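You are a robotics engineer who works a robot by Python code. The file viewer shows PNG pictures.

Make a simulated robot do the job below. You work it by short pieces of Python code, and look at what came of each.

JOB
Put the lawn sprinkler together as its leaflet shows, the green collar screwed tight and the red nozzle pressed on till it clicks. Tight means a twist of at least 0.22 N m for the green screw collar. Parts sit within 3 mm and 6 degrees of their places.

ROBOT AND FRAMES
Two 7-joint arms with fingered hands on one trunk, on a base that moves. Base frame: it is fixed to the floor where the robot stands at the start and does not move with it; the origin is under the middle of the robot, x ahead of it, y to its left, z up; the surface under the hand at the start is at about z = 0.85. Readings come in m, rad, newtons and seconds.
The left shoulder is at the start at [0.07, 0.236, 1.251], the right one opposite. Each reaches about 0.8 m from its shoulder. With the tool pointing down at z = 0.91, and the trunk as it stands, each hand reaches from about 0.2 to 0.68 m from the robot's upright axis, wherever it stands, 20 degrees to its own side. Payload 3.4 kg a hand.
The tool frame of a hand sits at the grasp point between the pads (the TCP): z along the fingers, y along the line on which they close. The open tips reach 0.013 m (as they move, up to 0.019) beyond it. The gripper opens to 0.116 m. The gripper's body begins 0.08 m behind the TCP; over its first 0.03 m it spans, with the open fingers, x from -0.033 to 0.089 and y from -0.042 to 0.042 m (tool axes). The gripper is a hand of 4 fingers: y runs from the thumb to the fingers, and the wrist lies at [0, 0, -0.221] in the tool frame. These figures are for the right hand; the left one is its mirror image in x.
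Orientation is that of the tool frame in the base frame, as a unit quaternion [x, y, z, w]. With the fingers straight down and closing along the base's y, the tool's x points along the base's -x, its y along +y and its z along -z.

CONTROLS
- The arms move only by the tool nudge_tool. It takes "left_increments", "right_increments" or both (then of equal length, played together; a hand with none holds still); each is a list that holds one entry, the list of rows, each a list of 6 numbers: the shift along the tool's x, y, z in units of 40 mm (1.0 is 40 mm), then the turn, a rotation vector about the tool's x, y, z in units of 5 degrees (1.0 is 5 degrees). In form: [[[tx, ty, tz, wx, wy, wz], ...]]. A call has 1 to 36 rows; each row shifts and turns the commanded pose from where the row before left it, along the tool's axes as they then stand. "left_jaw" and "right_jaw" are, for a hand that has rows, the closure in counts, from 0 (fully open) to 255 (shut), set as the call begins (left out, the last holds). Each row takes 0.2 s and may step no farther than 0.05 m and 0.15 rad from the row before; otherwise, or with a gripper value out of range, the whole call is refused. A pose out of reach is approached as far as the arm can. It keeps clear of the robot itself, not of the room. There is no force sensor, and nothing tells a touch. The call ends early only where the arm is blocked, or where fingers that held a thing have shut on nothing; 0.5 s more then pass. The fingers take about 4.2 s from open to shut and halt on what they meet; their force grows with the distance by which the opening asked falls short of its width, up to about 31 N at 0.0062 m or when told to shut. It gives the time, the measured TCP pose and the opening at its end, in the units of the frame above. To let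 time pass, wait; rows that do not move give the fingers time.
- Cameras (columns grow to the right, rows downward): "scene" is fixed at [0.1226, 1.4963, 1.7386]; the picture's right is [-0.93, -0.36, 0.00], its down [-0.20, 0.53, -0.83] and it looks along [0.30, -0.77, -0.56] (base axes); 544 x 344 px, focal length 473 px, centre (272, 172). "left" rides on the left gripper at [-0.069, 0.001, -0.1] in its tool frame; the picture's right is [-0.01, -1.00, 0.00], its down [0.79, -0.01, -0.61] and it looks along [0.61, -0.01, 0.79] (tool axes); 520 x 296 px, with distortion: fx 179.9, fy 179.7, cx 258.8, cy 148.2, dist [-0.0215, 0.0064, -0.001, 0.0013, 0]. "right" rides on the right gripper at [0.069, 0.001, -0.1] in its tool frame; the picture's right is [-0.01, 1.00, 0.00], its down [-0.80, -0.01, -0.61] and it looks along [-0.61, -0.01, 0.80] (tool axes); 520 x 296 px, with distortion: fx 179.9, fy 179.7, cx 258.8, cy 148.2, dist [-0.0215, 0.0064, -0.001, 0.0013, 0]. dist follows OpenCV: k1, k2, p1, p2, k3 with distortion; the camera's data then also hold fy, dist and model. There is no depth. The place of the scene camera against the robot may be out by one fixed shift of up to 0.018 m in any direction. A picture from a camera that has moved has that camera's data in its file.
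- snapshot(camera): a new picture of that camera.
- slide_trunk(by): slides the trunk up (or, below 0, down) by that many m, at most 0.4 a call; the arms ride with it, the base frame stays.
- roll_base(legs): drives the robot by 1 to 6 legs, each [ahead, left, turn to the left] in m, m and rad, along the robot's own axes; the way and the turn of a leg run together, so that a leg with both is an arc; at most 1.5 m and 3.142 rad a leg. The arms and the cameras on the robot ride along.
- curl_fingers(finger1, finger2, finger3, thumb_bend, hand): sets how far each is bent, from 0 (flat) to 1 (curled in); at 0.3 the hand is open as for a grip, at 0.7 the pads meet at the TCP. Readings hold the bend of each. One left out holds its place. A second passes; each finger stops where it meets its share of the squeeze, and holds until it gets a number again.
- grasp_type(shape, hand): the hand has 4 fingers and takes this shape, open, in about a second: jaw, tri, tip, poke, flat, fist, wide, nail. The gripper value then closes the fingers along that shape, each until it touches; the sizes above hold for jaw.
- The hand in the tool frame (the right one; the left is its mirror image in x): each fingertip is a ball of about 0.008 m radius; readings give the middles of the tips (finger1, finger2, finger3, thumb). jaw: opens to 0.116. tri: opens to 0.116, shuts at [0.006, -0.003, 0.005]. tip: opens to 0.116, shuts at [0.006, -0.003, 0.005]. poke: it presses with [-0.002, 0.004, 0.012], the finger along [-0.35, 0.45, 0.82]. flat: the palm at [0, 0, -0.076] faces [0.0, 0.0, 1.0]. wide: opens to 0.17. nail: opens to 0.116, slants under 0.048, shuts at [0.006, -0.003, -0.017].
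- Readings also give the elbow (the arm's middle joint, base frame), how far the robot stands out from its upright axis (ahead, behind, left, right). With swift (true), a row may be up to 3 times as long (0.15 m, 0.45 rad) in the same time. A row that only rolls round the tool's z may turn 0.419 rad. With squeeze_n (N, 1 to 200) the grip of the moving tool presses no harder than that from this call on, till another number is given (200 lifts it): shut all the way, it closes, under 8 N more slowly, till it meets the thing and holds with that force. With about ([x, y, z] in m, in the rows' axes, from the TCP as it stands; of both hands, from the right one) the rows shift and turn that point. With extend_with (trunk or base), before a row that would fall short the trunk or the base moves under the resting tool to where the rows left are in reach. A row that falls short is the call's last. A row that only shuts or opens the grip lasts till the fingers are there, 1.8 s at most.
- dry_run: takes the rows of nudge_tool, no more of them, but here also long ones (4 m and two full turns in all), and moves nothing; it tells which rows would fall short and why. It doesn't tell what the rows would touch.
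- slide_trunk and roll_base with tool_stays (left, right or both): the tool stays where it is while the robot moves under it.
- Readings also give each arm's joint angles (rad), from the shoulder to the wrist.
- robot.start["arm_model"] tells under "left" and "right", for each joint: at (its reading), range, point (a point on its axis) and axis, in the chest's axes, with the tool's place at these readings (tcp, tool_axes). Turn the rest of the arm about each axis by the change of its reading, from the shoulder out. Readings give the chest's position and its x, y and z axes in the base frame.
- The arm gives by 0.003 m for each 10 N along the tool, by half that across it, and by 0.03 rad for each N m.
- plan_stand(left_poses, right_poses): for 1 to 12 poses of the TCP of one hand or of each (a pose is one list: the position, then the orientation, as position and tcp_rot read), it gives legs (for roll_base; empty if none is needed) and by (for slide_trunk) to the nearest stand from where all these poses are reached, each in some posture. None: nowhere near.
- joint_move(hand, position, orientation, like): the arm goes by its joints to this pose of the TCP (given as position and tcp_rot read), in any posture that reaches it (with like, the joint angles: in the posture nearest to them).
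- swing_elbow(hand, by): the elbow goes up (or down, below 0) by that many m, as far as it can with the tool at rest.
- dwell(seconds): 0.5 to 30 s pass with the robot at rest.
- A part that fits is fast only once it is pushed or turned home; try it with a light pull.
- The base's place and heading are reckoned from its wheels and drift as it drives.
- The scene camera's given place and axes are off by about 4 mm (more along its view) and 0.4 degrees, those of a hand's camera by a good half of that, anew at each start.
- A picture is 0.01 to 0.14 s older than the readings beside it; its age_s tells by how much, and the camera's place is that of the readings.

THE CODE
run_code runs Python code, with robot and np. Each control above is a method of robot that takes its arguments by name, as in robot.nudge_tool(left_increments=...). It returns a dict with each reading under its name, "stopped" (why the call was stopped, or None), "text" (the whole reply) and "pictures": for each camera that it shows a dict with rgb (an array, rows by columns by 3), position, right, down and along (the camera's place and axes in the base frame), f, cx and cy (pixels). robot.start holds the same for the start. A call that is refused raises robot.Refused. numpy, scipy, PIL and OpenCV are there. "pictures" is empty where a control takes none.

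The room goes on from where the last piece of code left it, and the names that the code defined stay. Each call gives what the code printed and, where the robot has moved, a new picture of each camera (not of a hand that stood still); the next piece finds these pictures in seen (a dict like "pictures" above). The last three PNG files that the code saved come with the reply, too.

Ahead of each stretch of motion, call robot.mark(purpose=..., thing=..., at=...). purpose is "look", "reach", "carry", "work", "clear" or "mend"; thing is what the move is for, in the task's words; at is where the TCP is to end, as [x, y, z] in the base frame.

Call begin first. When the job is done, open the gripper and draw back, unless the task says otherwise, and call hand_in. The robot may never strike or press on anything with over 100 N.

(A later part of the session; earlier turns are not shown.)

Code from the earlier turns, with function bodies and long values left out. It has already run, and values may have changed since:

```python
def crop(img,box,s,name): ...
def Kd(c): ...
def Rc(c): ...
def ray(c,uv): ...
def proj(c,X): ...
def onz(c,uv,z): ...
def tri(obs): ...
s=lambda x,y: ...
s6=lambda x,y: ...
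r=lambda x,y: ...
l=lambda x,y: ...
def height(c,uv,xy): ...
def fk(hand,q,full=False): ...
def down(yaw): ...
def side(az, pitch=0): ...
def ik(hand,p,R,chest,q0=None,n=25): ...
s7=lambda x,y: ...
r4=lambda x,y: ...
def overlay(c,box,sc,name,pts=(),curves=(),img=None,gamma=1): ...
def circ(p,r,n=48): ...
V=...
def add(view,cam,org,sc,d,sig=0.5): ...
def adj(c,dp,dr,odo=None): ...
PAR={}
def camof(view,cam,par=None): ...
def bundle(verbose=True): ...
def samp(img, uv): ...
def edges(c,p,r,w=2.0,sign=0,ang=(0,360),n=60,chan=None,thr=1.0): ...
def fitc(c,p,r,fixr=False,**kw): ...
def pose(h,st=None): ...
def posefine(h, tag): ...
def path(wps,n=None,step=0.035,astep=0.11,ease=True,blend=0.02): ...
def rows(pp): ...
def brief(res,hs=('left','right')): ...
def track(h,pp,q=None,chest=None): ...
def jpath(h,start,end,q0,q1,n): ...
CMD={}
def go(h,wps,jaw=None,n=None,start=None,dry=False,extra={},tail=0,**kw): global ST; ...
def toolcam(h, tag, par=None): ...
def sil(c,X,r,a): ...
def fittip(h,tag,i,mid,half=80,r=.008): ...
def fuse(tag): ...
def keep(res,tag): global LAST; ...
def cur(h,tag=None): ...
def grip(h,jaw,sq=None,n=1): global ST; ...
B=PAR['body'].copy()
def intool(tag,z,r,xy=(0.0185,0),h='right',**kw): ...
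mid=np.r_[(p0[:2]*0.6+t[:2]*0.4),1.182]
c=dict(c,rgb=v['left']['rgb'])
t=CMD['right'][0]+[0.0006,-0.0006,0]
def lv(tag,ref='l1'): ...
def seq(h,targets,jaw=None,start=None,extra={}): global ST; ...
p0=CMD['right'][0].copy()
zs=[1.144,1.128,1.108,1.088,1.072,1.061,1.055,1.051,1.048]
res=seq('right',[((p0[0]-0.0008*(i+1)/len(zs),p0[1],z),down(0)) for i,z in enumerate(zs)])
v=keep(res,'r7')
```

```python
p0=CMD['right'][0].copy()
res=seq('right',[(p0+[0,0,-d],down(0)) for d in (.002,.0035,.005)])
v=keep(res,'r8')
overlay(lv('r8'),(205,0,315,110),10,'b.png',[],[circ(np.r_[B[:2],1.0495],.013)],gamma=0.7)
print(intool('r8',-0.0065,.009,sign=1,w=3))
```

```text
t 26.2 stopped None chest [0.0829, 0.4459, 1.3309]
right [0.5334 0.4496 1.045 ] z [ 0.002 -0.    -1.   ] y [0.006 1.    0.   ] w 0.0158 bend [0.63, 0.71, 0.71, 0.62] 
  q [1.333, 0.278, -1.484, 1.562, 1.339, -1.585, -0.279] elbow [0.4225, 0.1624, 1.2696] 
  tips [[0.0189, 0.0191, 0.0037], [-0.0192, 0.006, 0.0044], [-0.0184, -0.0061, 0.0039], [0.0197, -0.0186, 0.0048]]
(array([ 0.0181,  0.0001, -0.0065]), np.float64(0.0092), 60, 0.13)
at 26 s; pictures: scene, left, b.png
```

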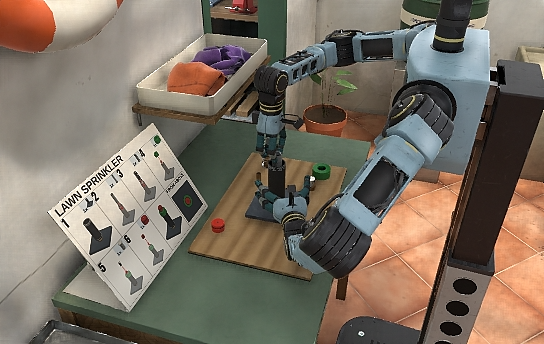

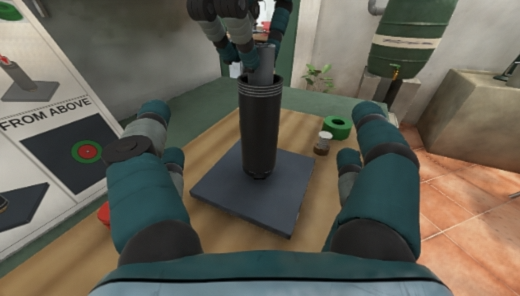

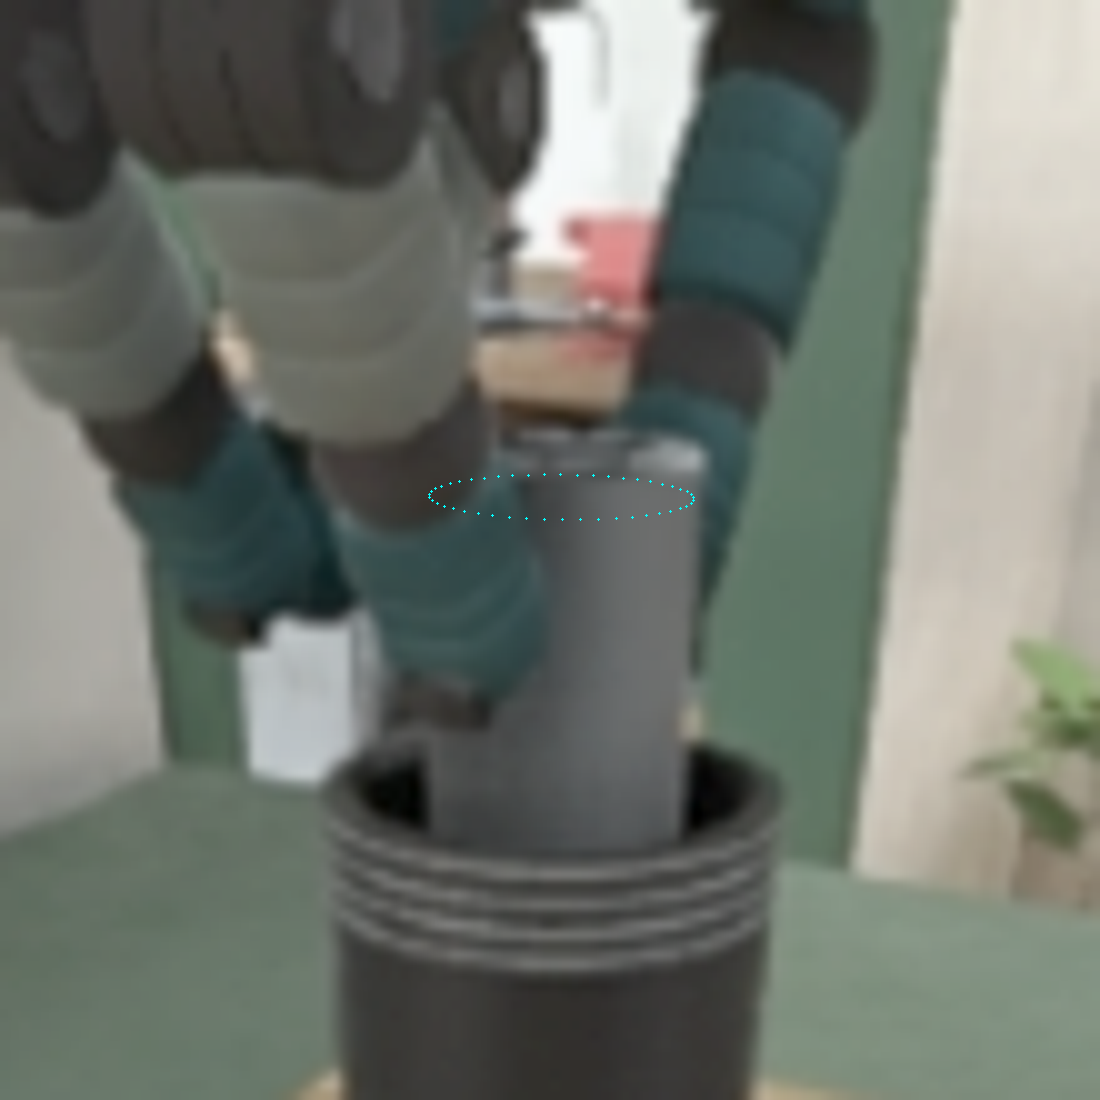

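```python
p0=CMD['right'][0].copy(); sp=PAR['stop'].copy()
robot.mark(purpose='clear',thing='grey riser tube',at=[float(p0[0]),float(p0[1]),1.09])
res=grip('right',150)
robot.mark(purpose='reach',thing='spring',at=[float(sp[0]),float(sp[1]),0.976])
res=go('right',[(np.r_[p0[:2],1.095],down(0)),(np.r_[0.6*p0[:2]+0.4*sp[:2],1.09],down(0)),(np.r_[sp[:2],1.012],down(0))],start=CMD['right'],blend=0.015)
v=keep(res,'s1')
c=camof('s1','right')
overlay(c,(200,40,320,170),10,'a.png',[sp,PAR['sbot']],[circ(sp,.017),circ(PAR['sbot'],.017)])
overlay(lv('s1'),(205,0,315,110),10,'b.png',[],[circ(np.r_[B[:2],1.0533],.013),circ(B,.025)],gamma=0.7)
```

```text
t 27.4 stopped None chest [0.085, 0.4439, 1.3294]
right [0.5342 0.4489 1.0439] z [ 0.004 -0.    -1.   ] y [0.006 1.    0.   ] w 0.0486 bend [0.53, 0.54, 0.54, 0.53] 
  q [1.332, 0.278, -1.485, 1.564, 1.335, -1.583, -0.279] elbow [0.4165, 0.1628, 1.2679] 
  tips [[0.0194, 0.0334, 0.0041], [-0.0181, 0.031, 0.0043], [-0.0188, -0.0301, 0.0035], [0.019, -0.0317, 0.0039]]
t 30.0 stopped None chest [0.0848, 0.4442, 1.3321]
right [0.6218 0.2526 1.0137] z [ 0.002  0.002 -1.   ] y [0.006 1.    0.002] w 0.0486 bend [0.53, 0.54, 0.54, 0.53] 
  q [1.293, 0.668, -1.461, 1.421, 1.363, -1.47, -0.803] elbow [0.3819, 0.0632, 1.2715] 
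  tips [[0.0194, 0.0334, 0.0041], [-0.0181, 0.031, 0.0043], [-0.0182, -0.0321, 0.0038], [0.019, -0.0317, 0.0039]]
at 30 s; pictures: scene, right, left, a.png, b.png
```

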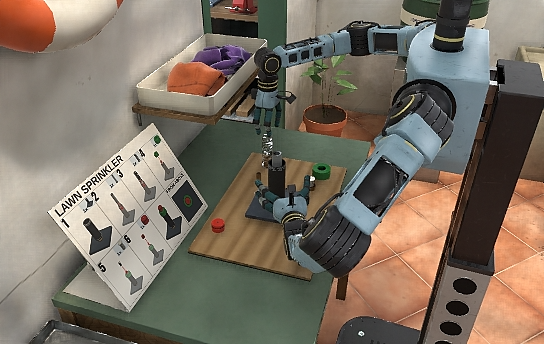

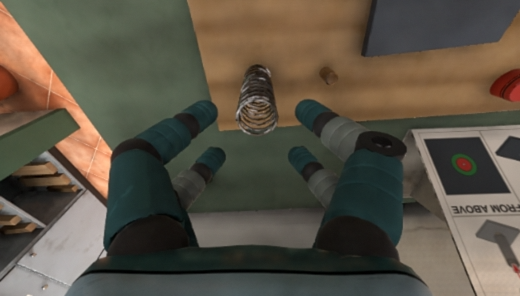

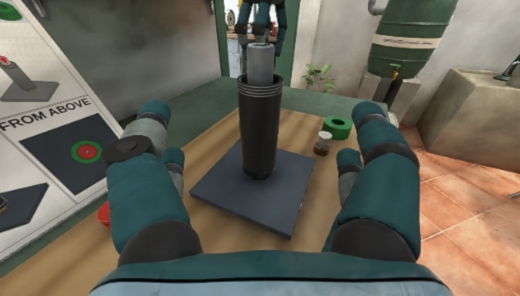

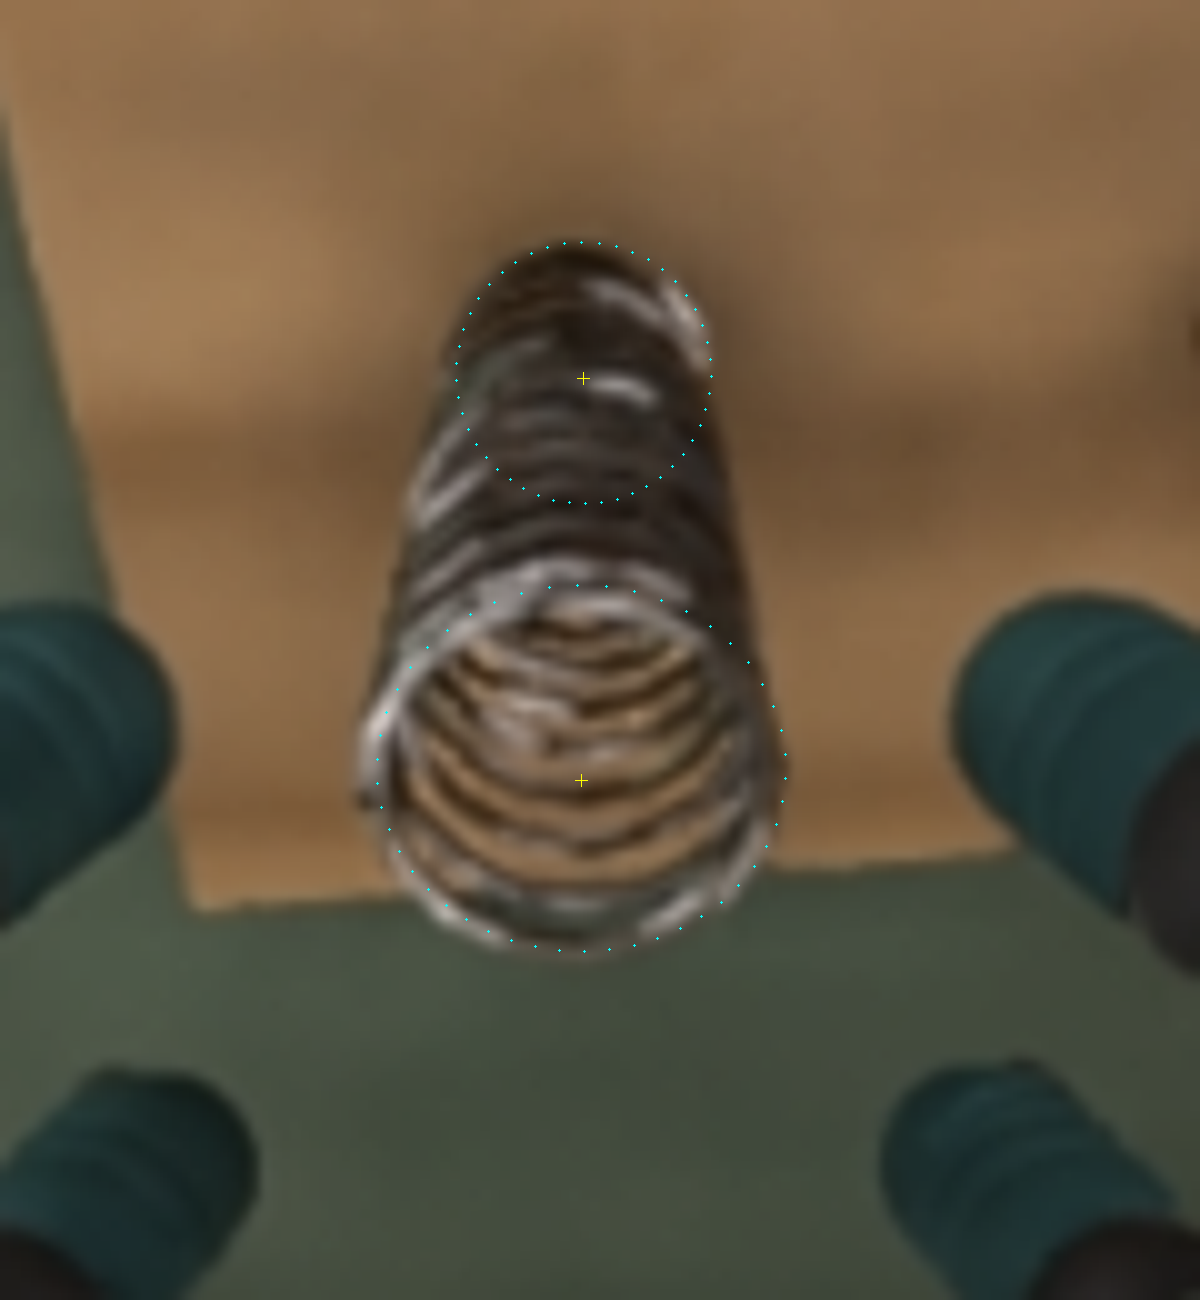

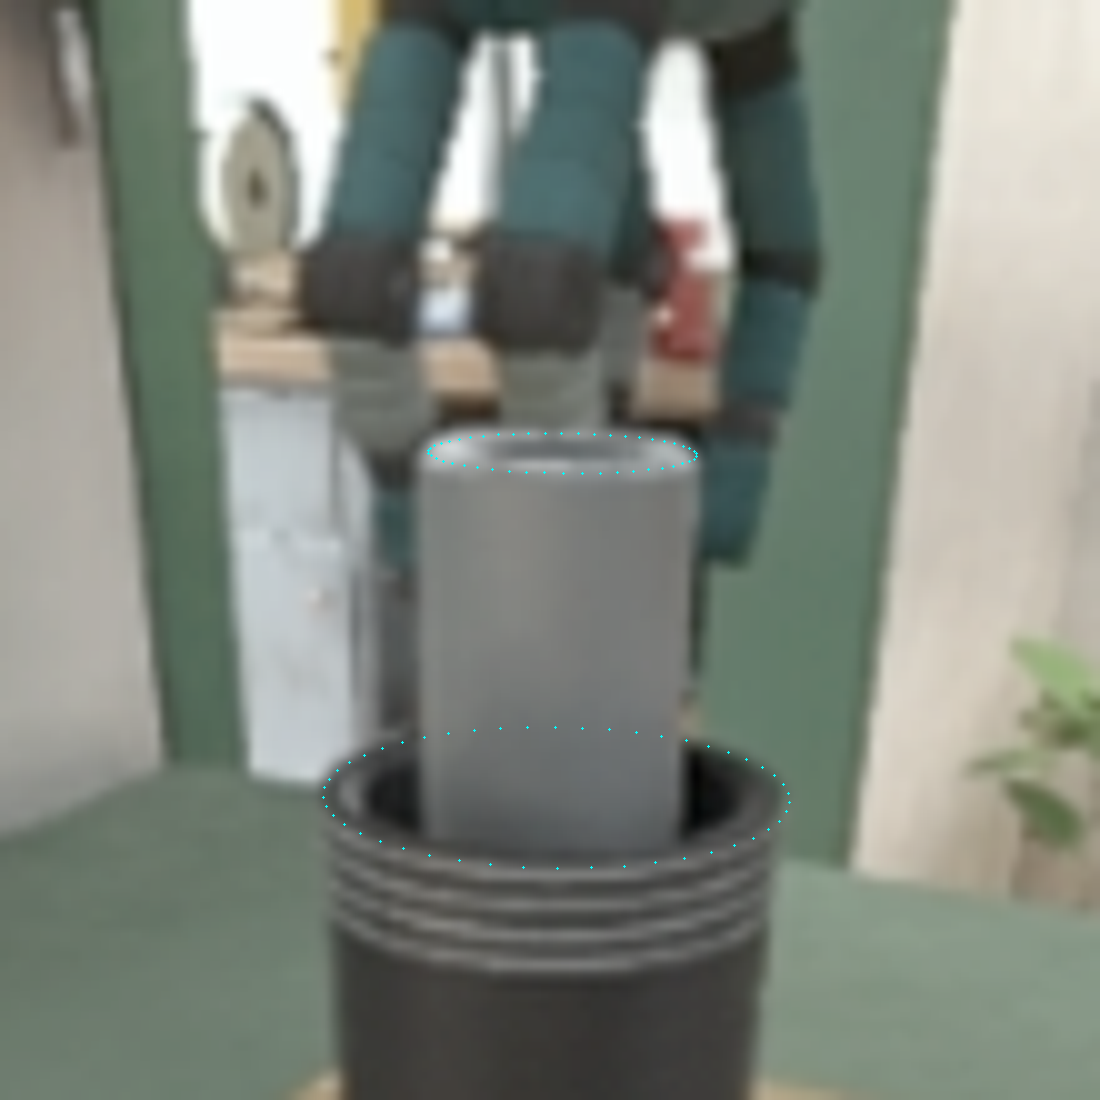

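```python
add('s1','right',(200,40),10,dict(stop=(572,781),sbot=(579,380),b2=(193,912)),0.5)
add('l1','left',(140,0),6,dict(stop=(730,408)),0.8)
bundle(['stop','sbot','v_s1right','body'])
sp=PAR['stop'].copy(); print(cur('right')[0],CMD['right'][0])
off=CMD['right'][0]-cur('right')[0]
g=np.r_[sp[:2]+off[:2],sp[2]-0.0055]
res=go('right',[(g,down(0))],start=CMD['right'],n=4,jaw=175)
res=grip('right',255,7)
v=keep(res,'s2')
overlay(toolcam('right','s2'),(200,40,320,180),9,'a.png',[],[circ([0,0,-.0055],.0177),circ([0,0,.111],.0177)])
```

```text
res start scene stop [0.  0.9]
  res start right pl3 [-1.   0.4]
  res start right sbot [-0.6 -1.5]
  res start right sh [ 0.2 -0.7]
  res stand right sbot [ 1.3 -1.2]
  res stand right stop [0.6 0.9]
cost 33.20908297876774 130
body [0.5153 0.4495 1.0211] +- [0.6 0.6 0.7]
stop [0.6225 0.2533 0.9792] +- [0.9 0.8 1.3]
sbot [0.6225 0.2534 0.8661] +- [0.9 0.8 1.9]
v_s1right [ 0.0003 -0.0001  0.0001  0.0005  0.0009  0.0002] +- [0.6 0.6 0.7 2.2 2.3 2.4]
[0.6213 0.2532 1.0132] [0.6224 0.2536 1.012 ]
t 31.4 stopped None chest [0.0848, 0.4441, 1.3321]
right [0.6224 0.2525 0.9766] z [ 0.004 -0.    -1.   ] y [0.006 1.    0.   ] w 0.0346 bend [0.58, 0.58, 0.58, 0.58] 
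  q [1.232, 0.637, -1.478, 1.356, 1.326, -1.401, -0.827] elbow [0.3813, 0.0727, 1.2528] 
  tips [[0.0186, 0.0259, 0.006], [-0.0188, 0.0254, 0.0052], [-0.0191, -0.0255, 0.0053], [0.0183, -0.0255, 0.0053]]
t 33.0 stopped None chest [0.0849, 0.4441, 1.3321]
right [0.6223 0.2526 0.9764] z [ 0.004 -0.    -1.   ] y [0.006 1.    0.   ] w 0.0159 bend [0.65, 0.65, 0.64, 0.64] 
  q [1.232, 0.637, -1.478, 1.356, 1.326, -1.401, -0.827] elbow [0.3813, 0.0727, 1.2528] 
  tips [[0.0186, 0.015, 0.0053], [-0.0192, 0.0144, 0.0046], [-0.0199, -0.016, 0.0045], [0.0193, -0.0165, 0.0034]]
at 33 s; pictures: scene, right, a.png
```

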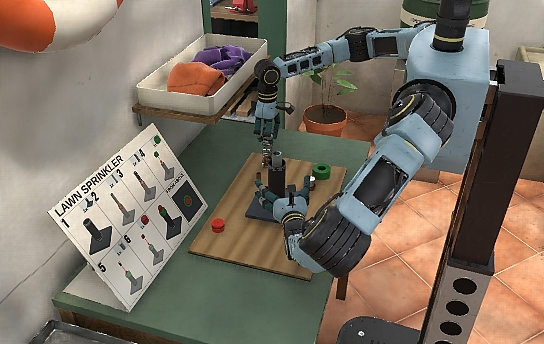

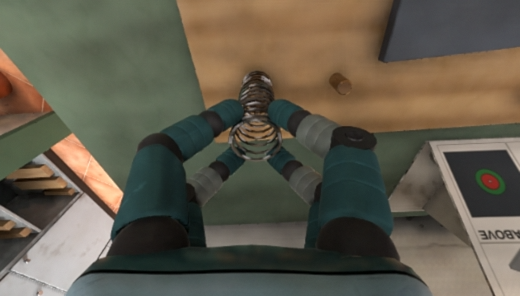

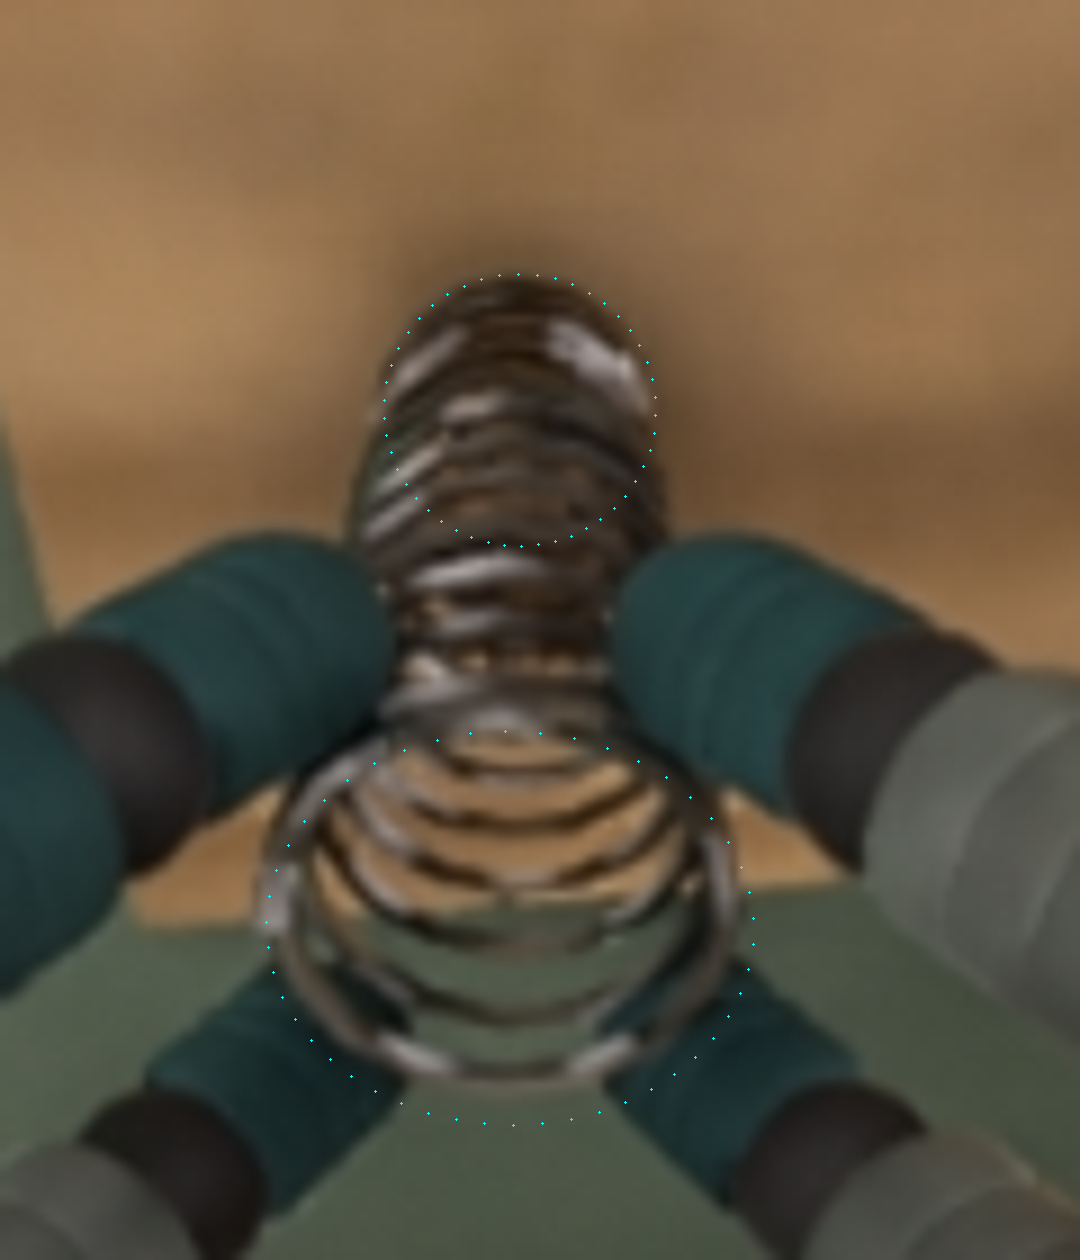

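```python
B=PAR['body'].copy()
robot.mark(purpose='carry',thing='spring',at=[float(B[0]),float(B[1]),1.038])
res=go('right',[(CMD['right'][0]+[0,0,0.04],down(0))],start=CMD['right'],n=5)
v=keep(res,'s3')
overlay(toolcam('right','s3'),(200,40,320,180),9,'a.png',[],[circ([0,-.0007,-.0015],.0177),circ([0,0,.112],.0177)])
```

```text
t 34.4 stopped None chest [0.0848, 0.4441, 1.3321]
right [0.6229 0.2524 1.0132] z [ 0.004 -0.    -1.   ] y [0.006 1.    0.   ] w 0.0159 bend [0.65, 0.65, 0.64, 0.64] 
  q [1.285, 0.667, -1.442, 1.414, 1.354, -1.482, -0.81] elbow [0.3784, 0.0628, 1.2706] 
  tips [[0.0186, 0.015, 0.0053], [-0.0192, 0.0144, 0.0046], [-0.0199, -0.016, 0.0045], [0.0193, -0.0165, 0.0034]]
at 34 s; pictures: scene, right, a.png
```

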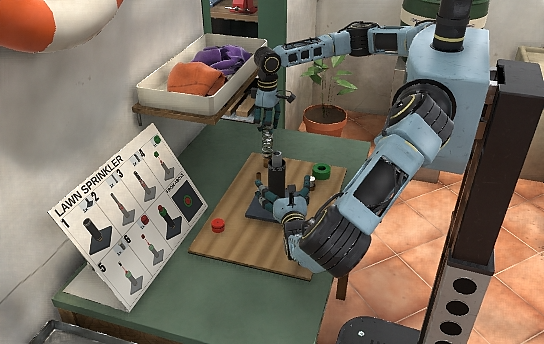

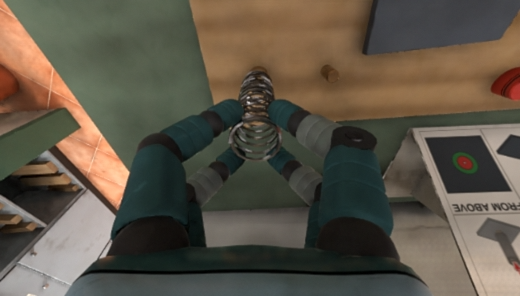

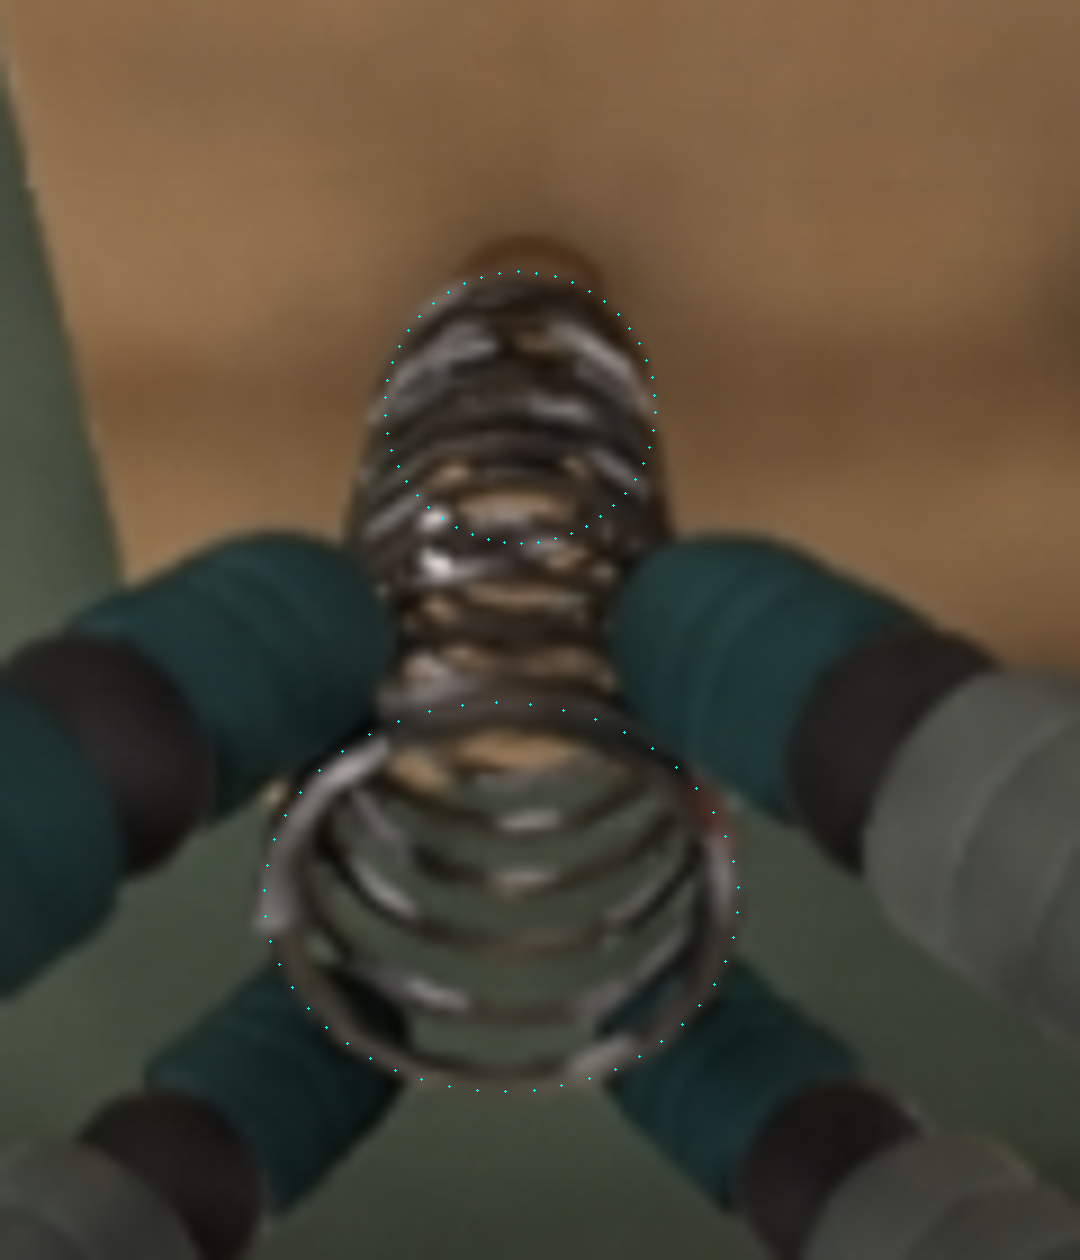

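```python
t=np.array([0.5157,0.4494,1.174]); p0=CMD['right'][0]
mid=np.r_[(p0[:2]*0.55+t[:2]*0.45),1.185]
res=go('right',[(mid,down(0)),(t,down(0))],start=CMD['right'],step=0.026,blend=0.03)
v=keep(res,'s4')
RT=np.r_[B[:2],1.0533]
overlay(lv('s4'),(215,0,305,100),12,'b.png',[],[circ(RT,.013),circ(RT+[0,0,.007],.0177)],gamma=0.8)
overlay(toolcam('right','s4'),(215,40,300,170),9,'a.png',[],[circ([0,-.0007,-.0015],.0177),circ([0,0,.112],.0177)],gamma=0.7)
```

```text
t 37.8 stopped None chest [0.084, 0.4441, 1.3295]
right [0.5157 0.4492 1.1749] z [ 0.004 -0.    -1.   ] y [0.006 1.    0.   ] w 0.0162 bend [0.65, 0.65, 0.65, 0.64] 
  q [1.552, 0.279, -1.342, 1.646, 1.564, -1.791, -0.19] elbow [0.4254, 0.1603, 1.3299] 
  tips [[0.0192, 0.0151, 0.0036], [-0.0192, 0.0144, 0.0046], [-0.0199, -0.016, 0.0045], [0.0191, -0.0164, 0.0047]]
at 38 s; pictures: scene, right, b.png, a.png
```

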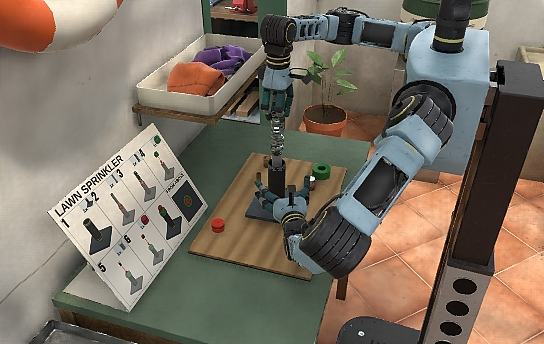

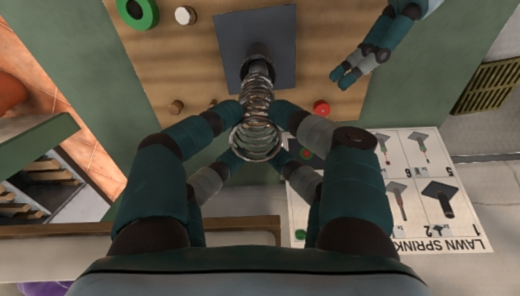

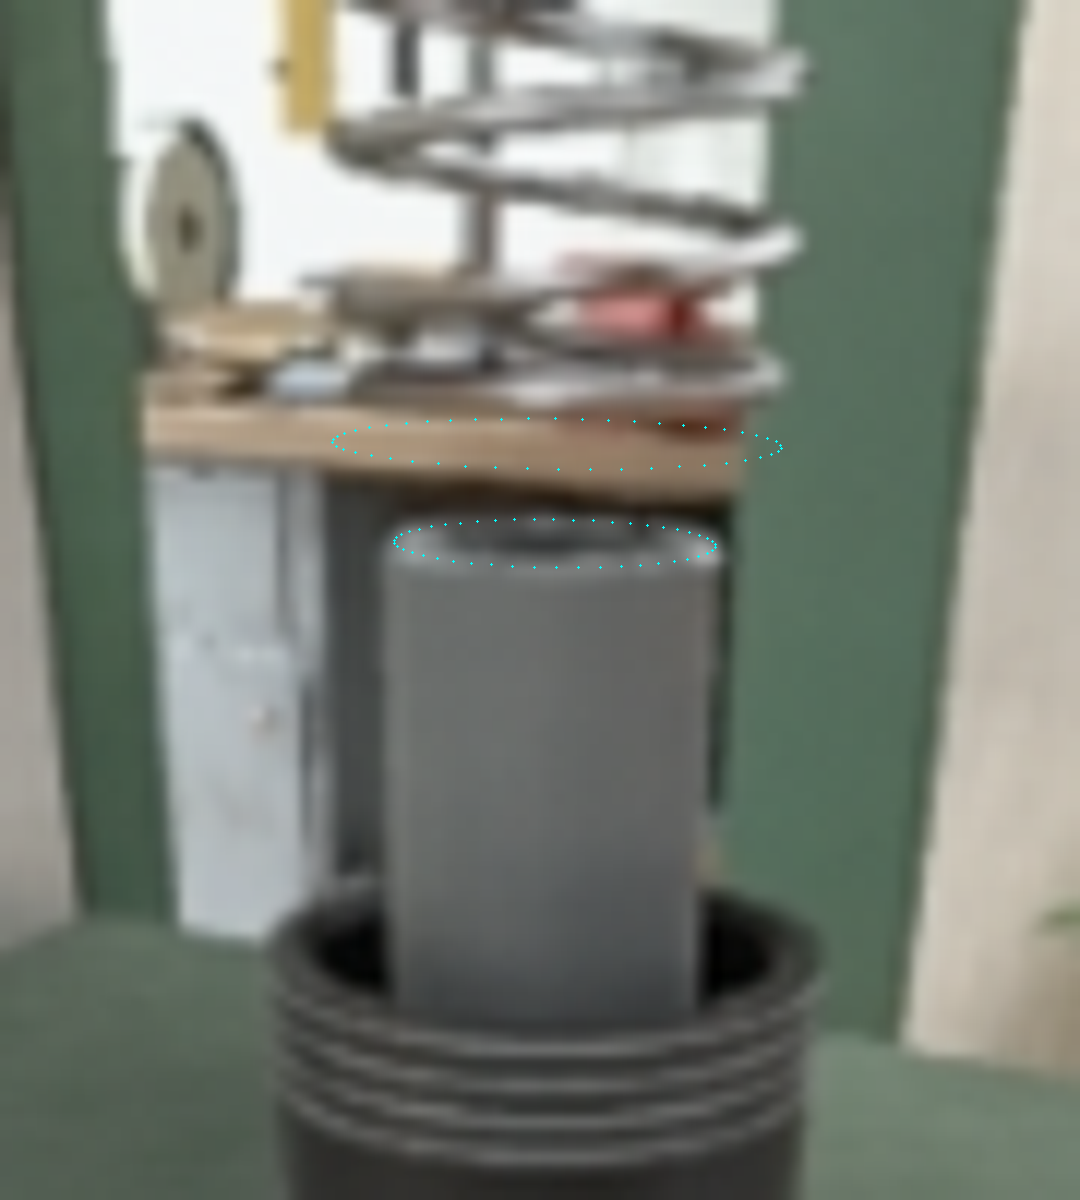

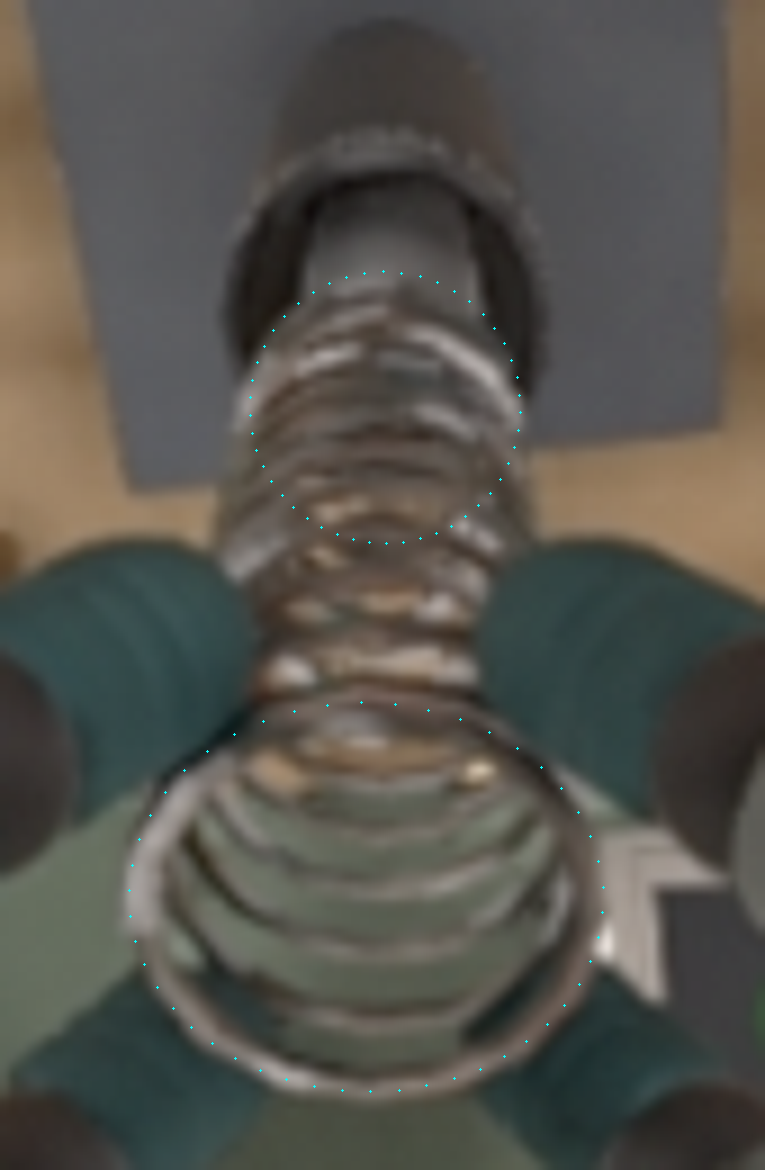

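```python
t=CMD['right'][0]+[0.0002,0.0007,0]
res=seq('right',[(t+[0,0,-d],down(0)) for d in (.003,.008,.014,.021,.027,.030)])
v=keep(res,'s5')
overlay(lv('s5'),(215,0,305,100),10,'b.png',[],[circ(RT,.013)],gamma=0.8)
overlay(toolcam('right','s5'),(215,40,300,170),8,'a.png',[],[circ([0,-.0007,-.0015],.0177)],gamma=0.7)
```

```text
t 39.7 stopped None chest [0.0841, 0.4444, 1.3302]
right [0.5152 0.451  1.1438] z [ 0.004 -0.    -1.   ] y [0.006 1.    0.   ] w 0.017 bend [0.65, 0.65, 0.65, 0.64] 
  q [1.511, 0.293, -1.398, 1.663, 1.524, -1.728, -0.192] elbow [0.4258, 0.1579, 1.319] 
  tips [[0.0192, 0.0151, 0.0036], [-0.0192, 0.0144, 0.0046], [-0.0199, -0.016, 0.0045], [0.0192, -0.016, 0.004]]
at 40 s; pictures: scene, right, b.png, a.png
```

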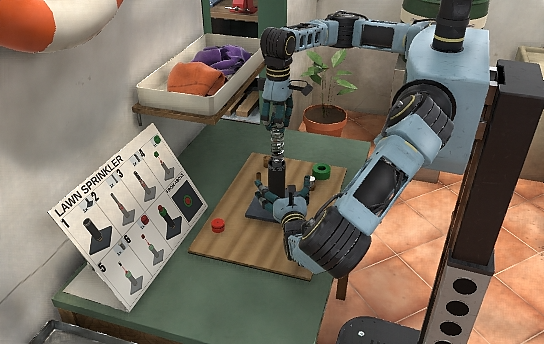

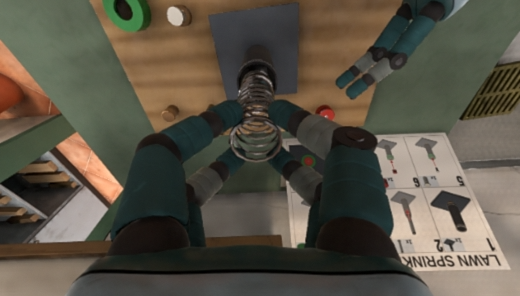

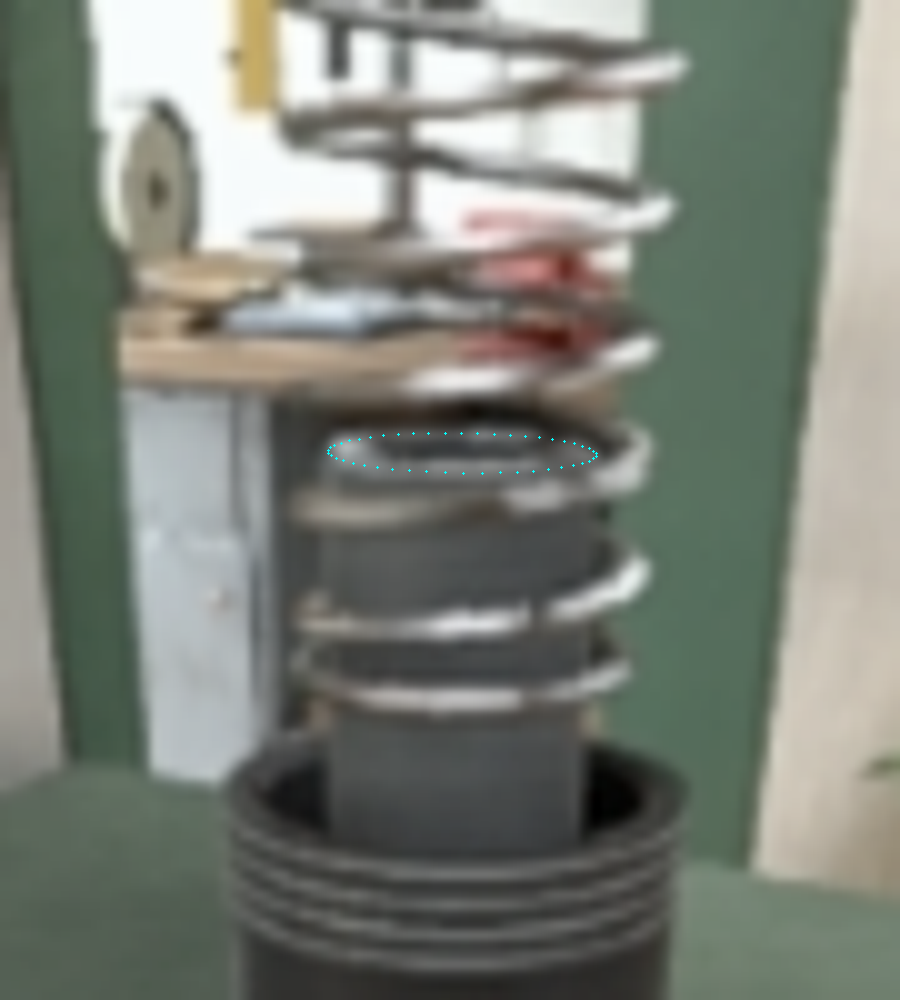

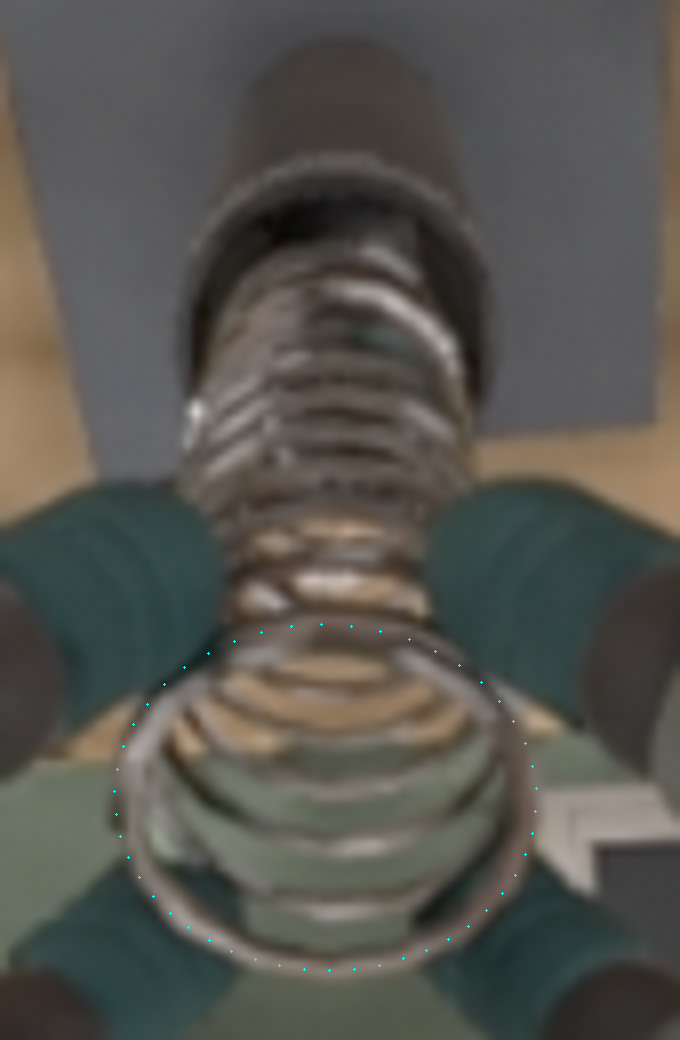

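```python
p0=CMD['right'][0]+[0.0005,0,0]
res=seq('right',[((p0[0],p0[1],z),down(0)) for z in (1.137,1.125,1.108,1.088,1.069,1.054,1.044,1.039,1.0365)])
v=keep(res,'s6')
overlay(lv('s6'),(205,0,315,110),9,'b.png',[],[circ(RT,.013)],gamma=0.8)
```

```text
t 42.1 stopped None chest [0.0841, 0.4444, 1.3302]
right [0.517  0.45   1.0367] z [ 0.002 -0.    -1.   ] y [0.006 1.    0.   ] w 0.017 bend [0.65, 0.65, 0.65, 0.64] 
  q [1.337, 0.293, -1.525, 1.628, 1.342, -1.557, -0.222] elbow [0.4185, 0.1602, 1.2693] 
  tips [[0.0192, 0.0151, 0.0036], [-0.0192, 0.0144, 0.0046], [-0.0199, -0.016, 0.0045], [0.0192, -0.016, 0.004]]
at 42 s; pictures: scene, right, b.png
```

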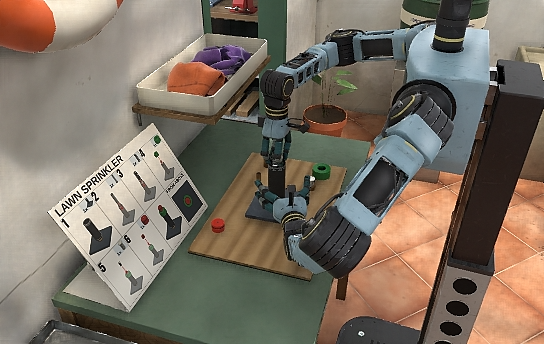

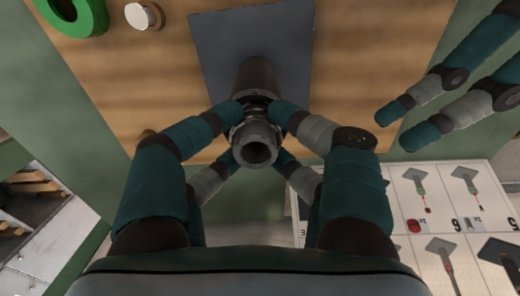

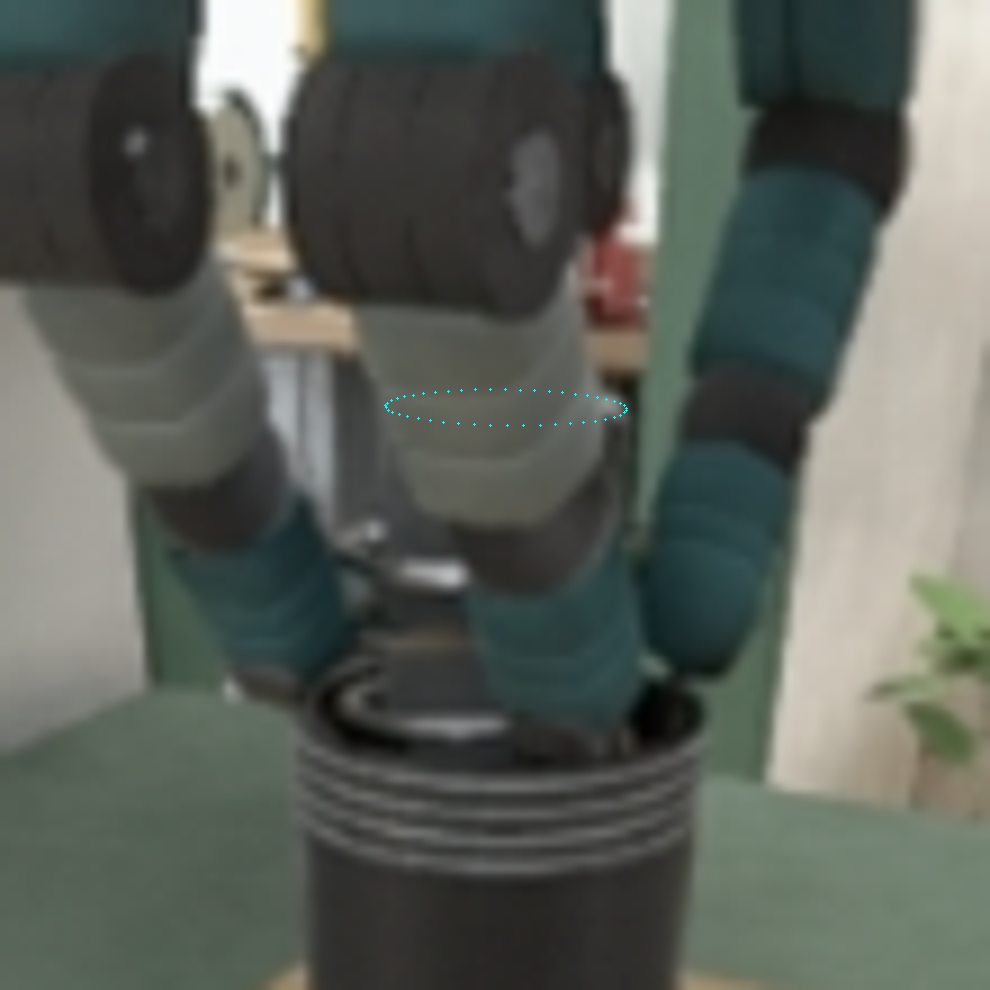

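```python
p0=CMD['right'][0].copy(); cp=PAR['collar'].copy()
wp=[(np.r_[p0[:2],1.09],down(0)),(np.r_[0.65*p0[:2]+0.35*cp[:2],1.08],down(25)),(np.r_[cp[:2],0.93],down(90))]
go('right',wp+[(np.r_[cp[:2],0.882],down(90))],start=CMD['right'],blend=0.015,astep=0.14,dry=True)
robot.mark(purpose='clear',thing='spring',at=[float(p0[0]),float(p0[1]),1.09])
res=grip('right',165)
v=keep(res,'s7')
overlay(lv('s7'),(205,0,315,110),9,'b.png',[],[circ(RT,.013)],gamma=0.8)
```

```text
16 every row is in reach
right fingertips at the last pose, as now bent (base frame): [[0.423, 0.22, 0.878], [0.424, 0.258, 0.877], [0.455, 0.258, 0.878], [0.454, 0.22, 0.878]]
t 43.3 stopped None chest [0.0841, 0.4444, 1.3302]
right [0.5171 0.45   1.037 ] z [ 0.004 -0.    -1.   ] y [0.006 1.    0.   ] w 0.0427 bend [0.56, 0.55, 0.55, 0.55] 
  q [1.339, 0.293, -1.525, 1.628, 1.342, -1.557, -0.222] elbow [0.4178, 0.1584, 1.27] 
  tips [[0.0198, 0.0287, 0.0051], [-0.019, 0.0286, 0.0047], [-0.0191, -0.0289, 0.0042], [0.0185, -0.029, 0.0034]]
at 43 s; pictures: scene, right, b.png
```

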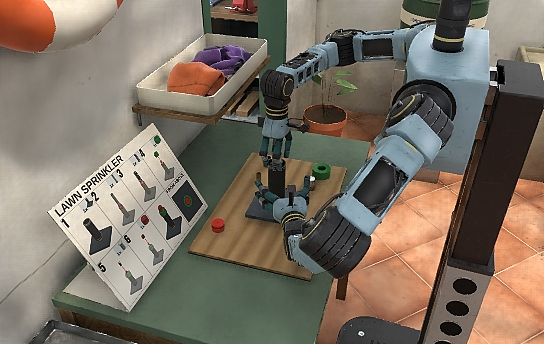

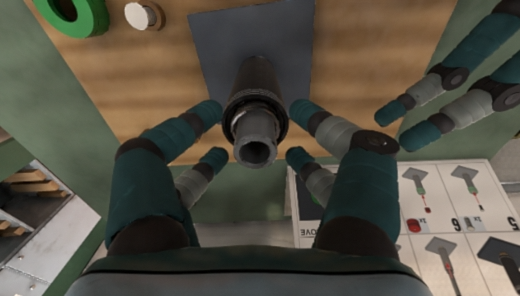

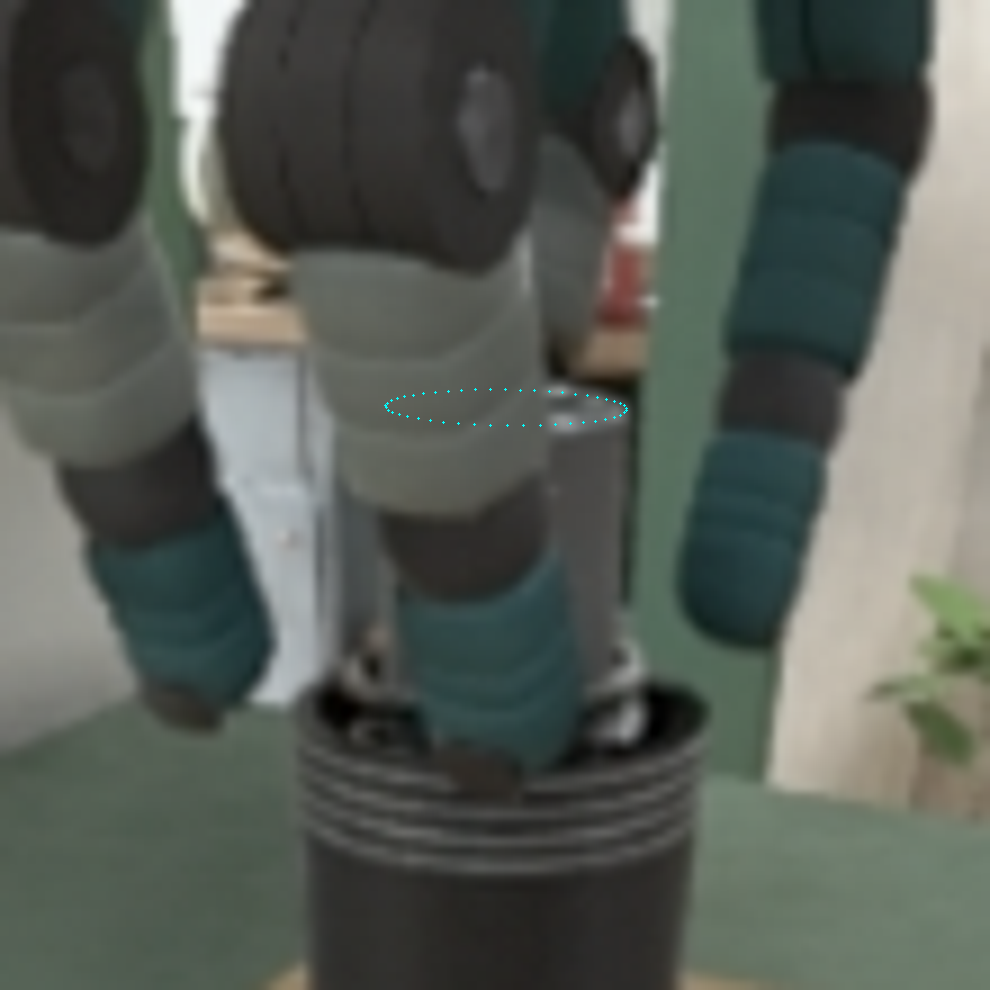

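```python
robot.mark(purpose='reach',thing='green collar',at=[float(cp[0]),float(cp[1]),0.883])
res=go('right',wp,start=CMD['right'],blend=0.015,astep=0.14,jaw=95)
v=keep(res,'c1')
overlay(lv('c1'),(205,20,315,120),9,'b.png',[],[circ(RT,.013)],gamma=0.8)
c=camof('c1','right')
f1=fitc(c,cp,.0296,sign=-1,chan=[-1,1,0],w=3); f2=fitc(c,cp,.0135,sign=1,chan=[-1,1,0],w=3); print(f1,f2,cp,cur('right')[0])
overlay(c,(180,40,340,200),7,'a.png',[PAR['filter']],[circ(*f1[:2]),circ(*f2[:2])])
```

```text
t 47.4 stopped None chest [0.0828, 0.4433, 1.3296]
right [0.4378 0.2386 0.931 ] z [ 0.0014  0.0014 -1.    ] y [-1.      0.0057 -0.0014] w 0.0716 bend [0.45, 0.45, 0.45, 0.45] 
  q [1.206, 1.047, -1.789, 2.117, 1.11, -1.223, -1.95] elbow [0.3059, -0.0139, 1.2644] 
  tips [[0.0198, 0.0441, 0.0052], [-0.0187, 0.0443, 0.0042], [-0.019, -0.0441, 0.0038], [0.0194, -0.045, 0.004]]
(array([0.4387, 0.2391, 0.8898]), np.float64(0.02952), 59, 0.11) (array([0.4385, 0.2375, 0.8898]), np.float64(0.01263), 59, 0.5) [0.439  0.2384 0.8898] [0.4378 0.2391 0.93  ]
at 47 s; pictures: scene, right, b.png, a.png
```

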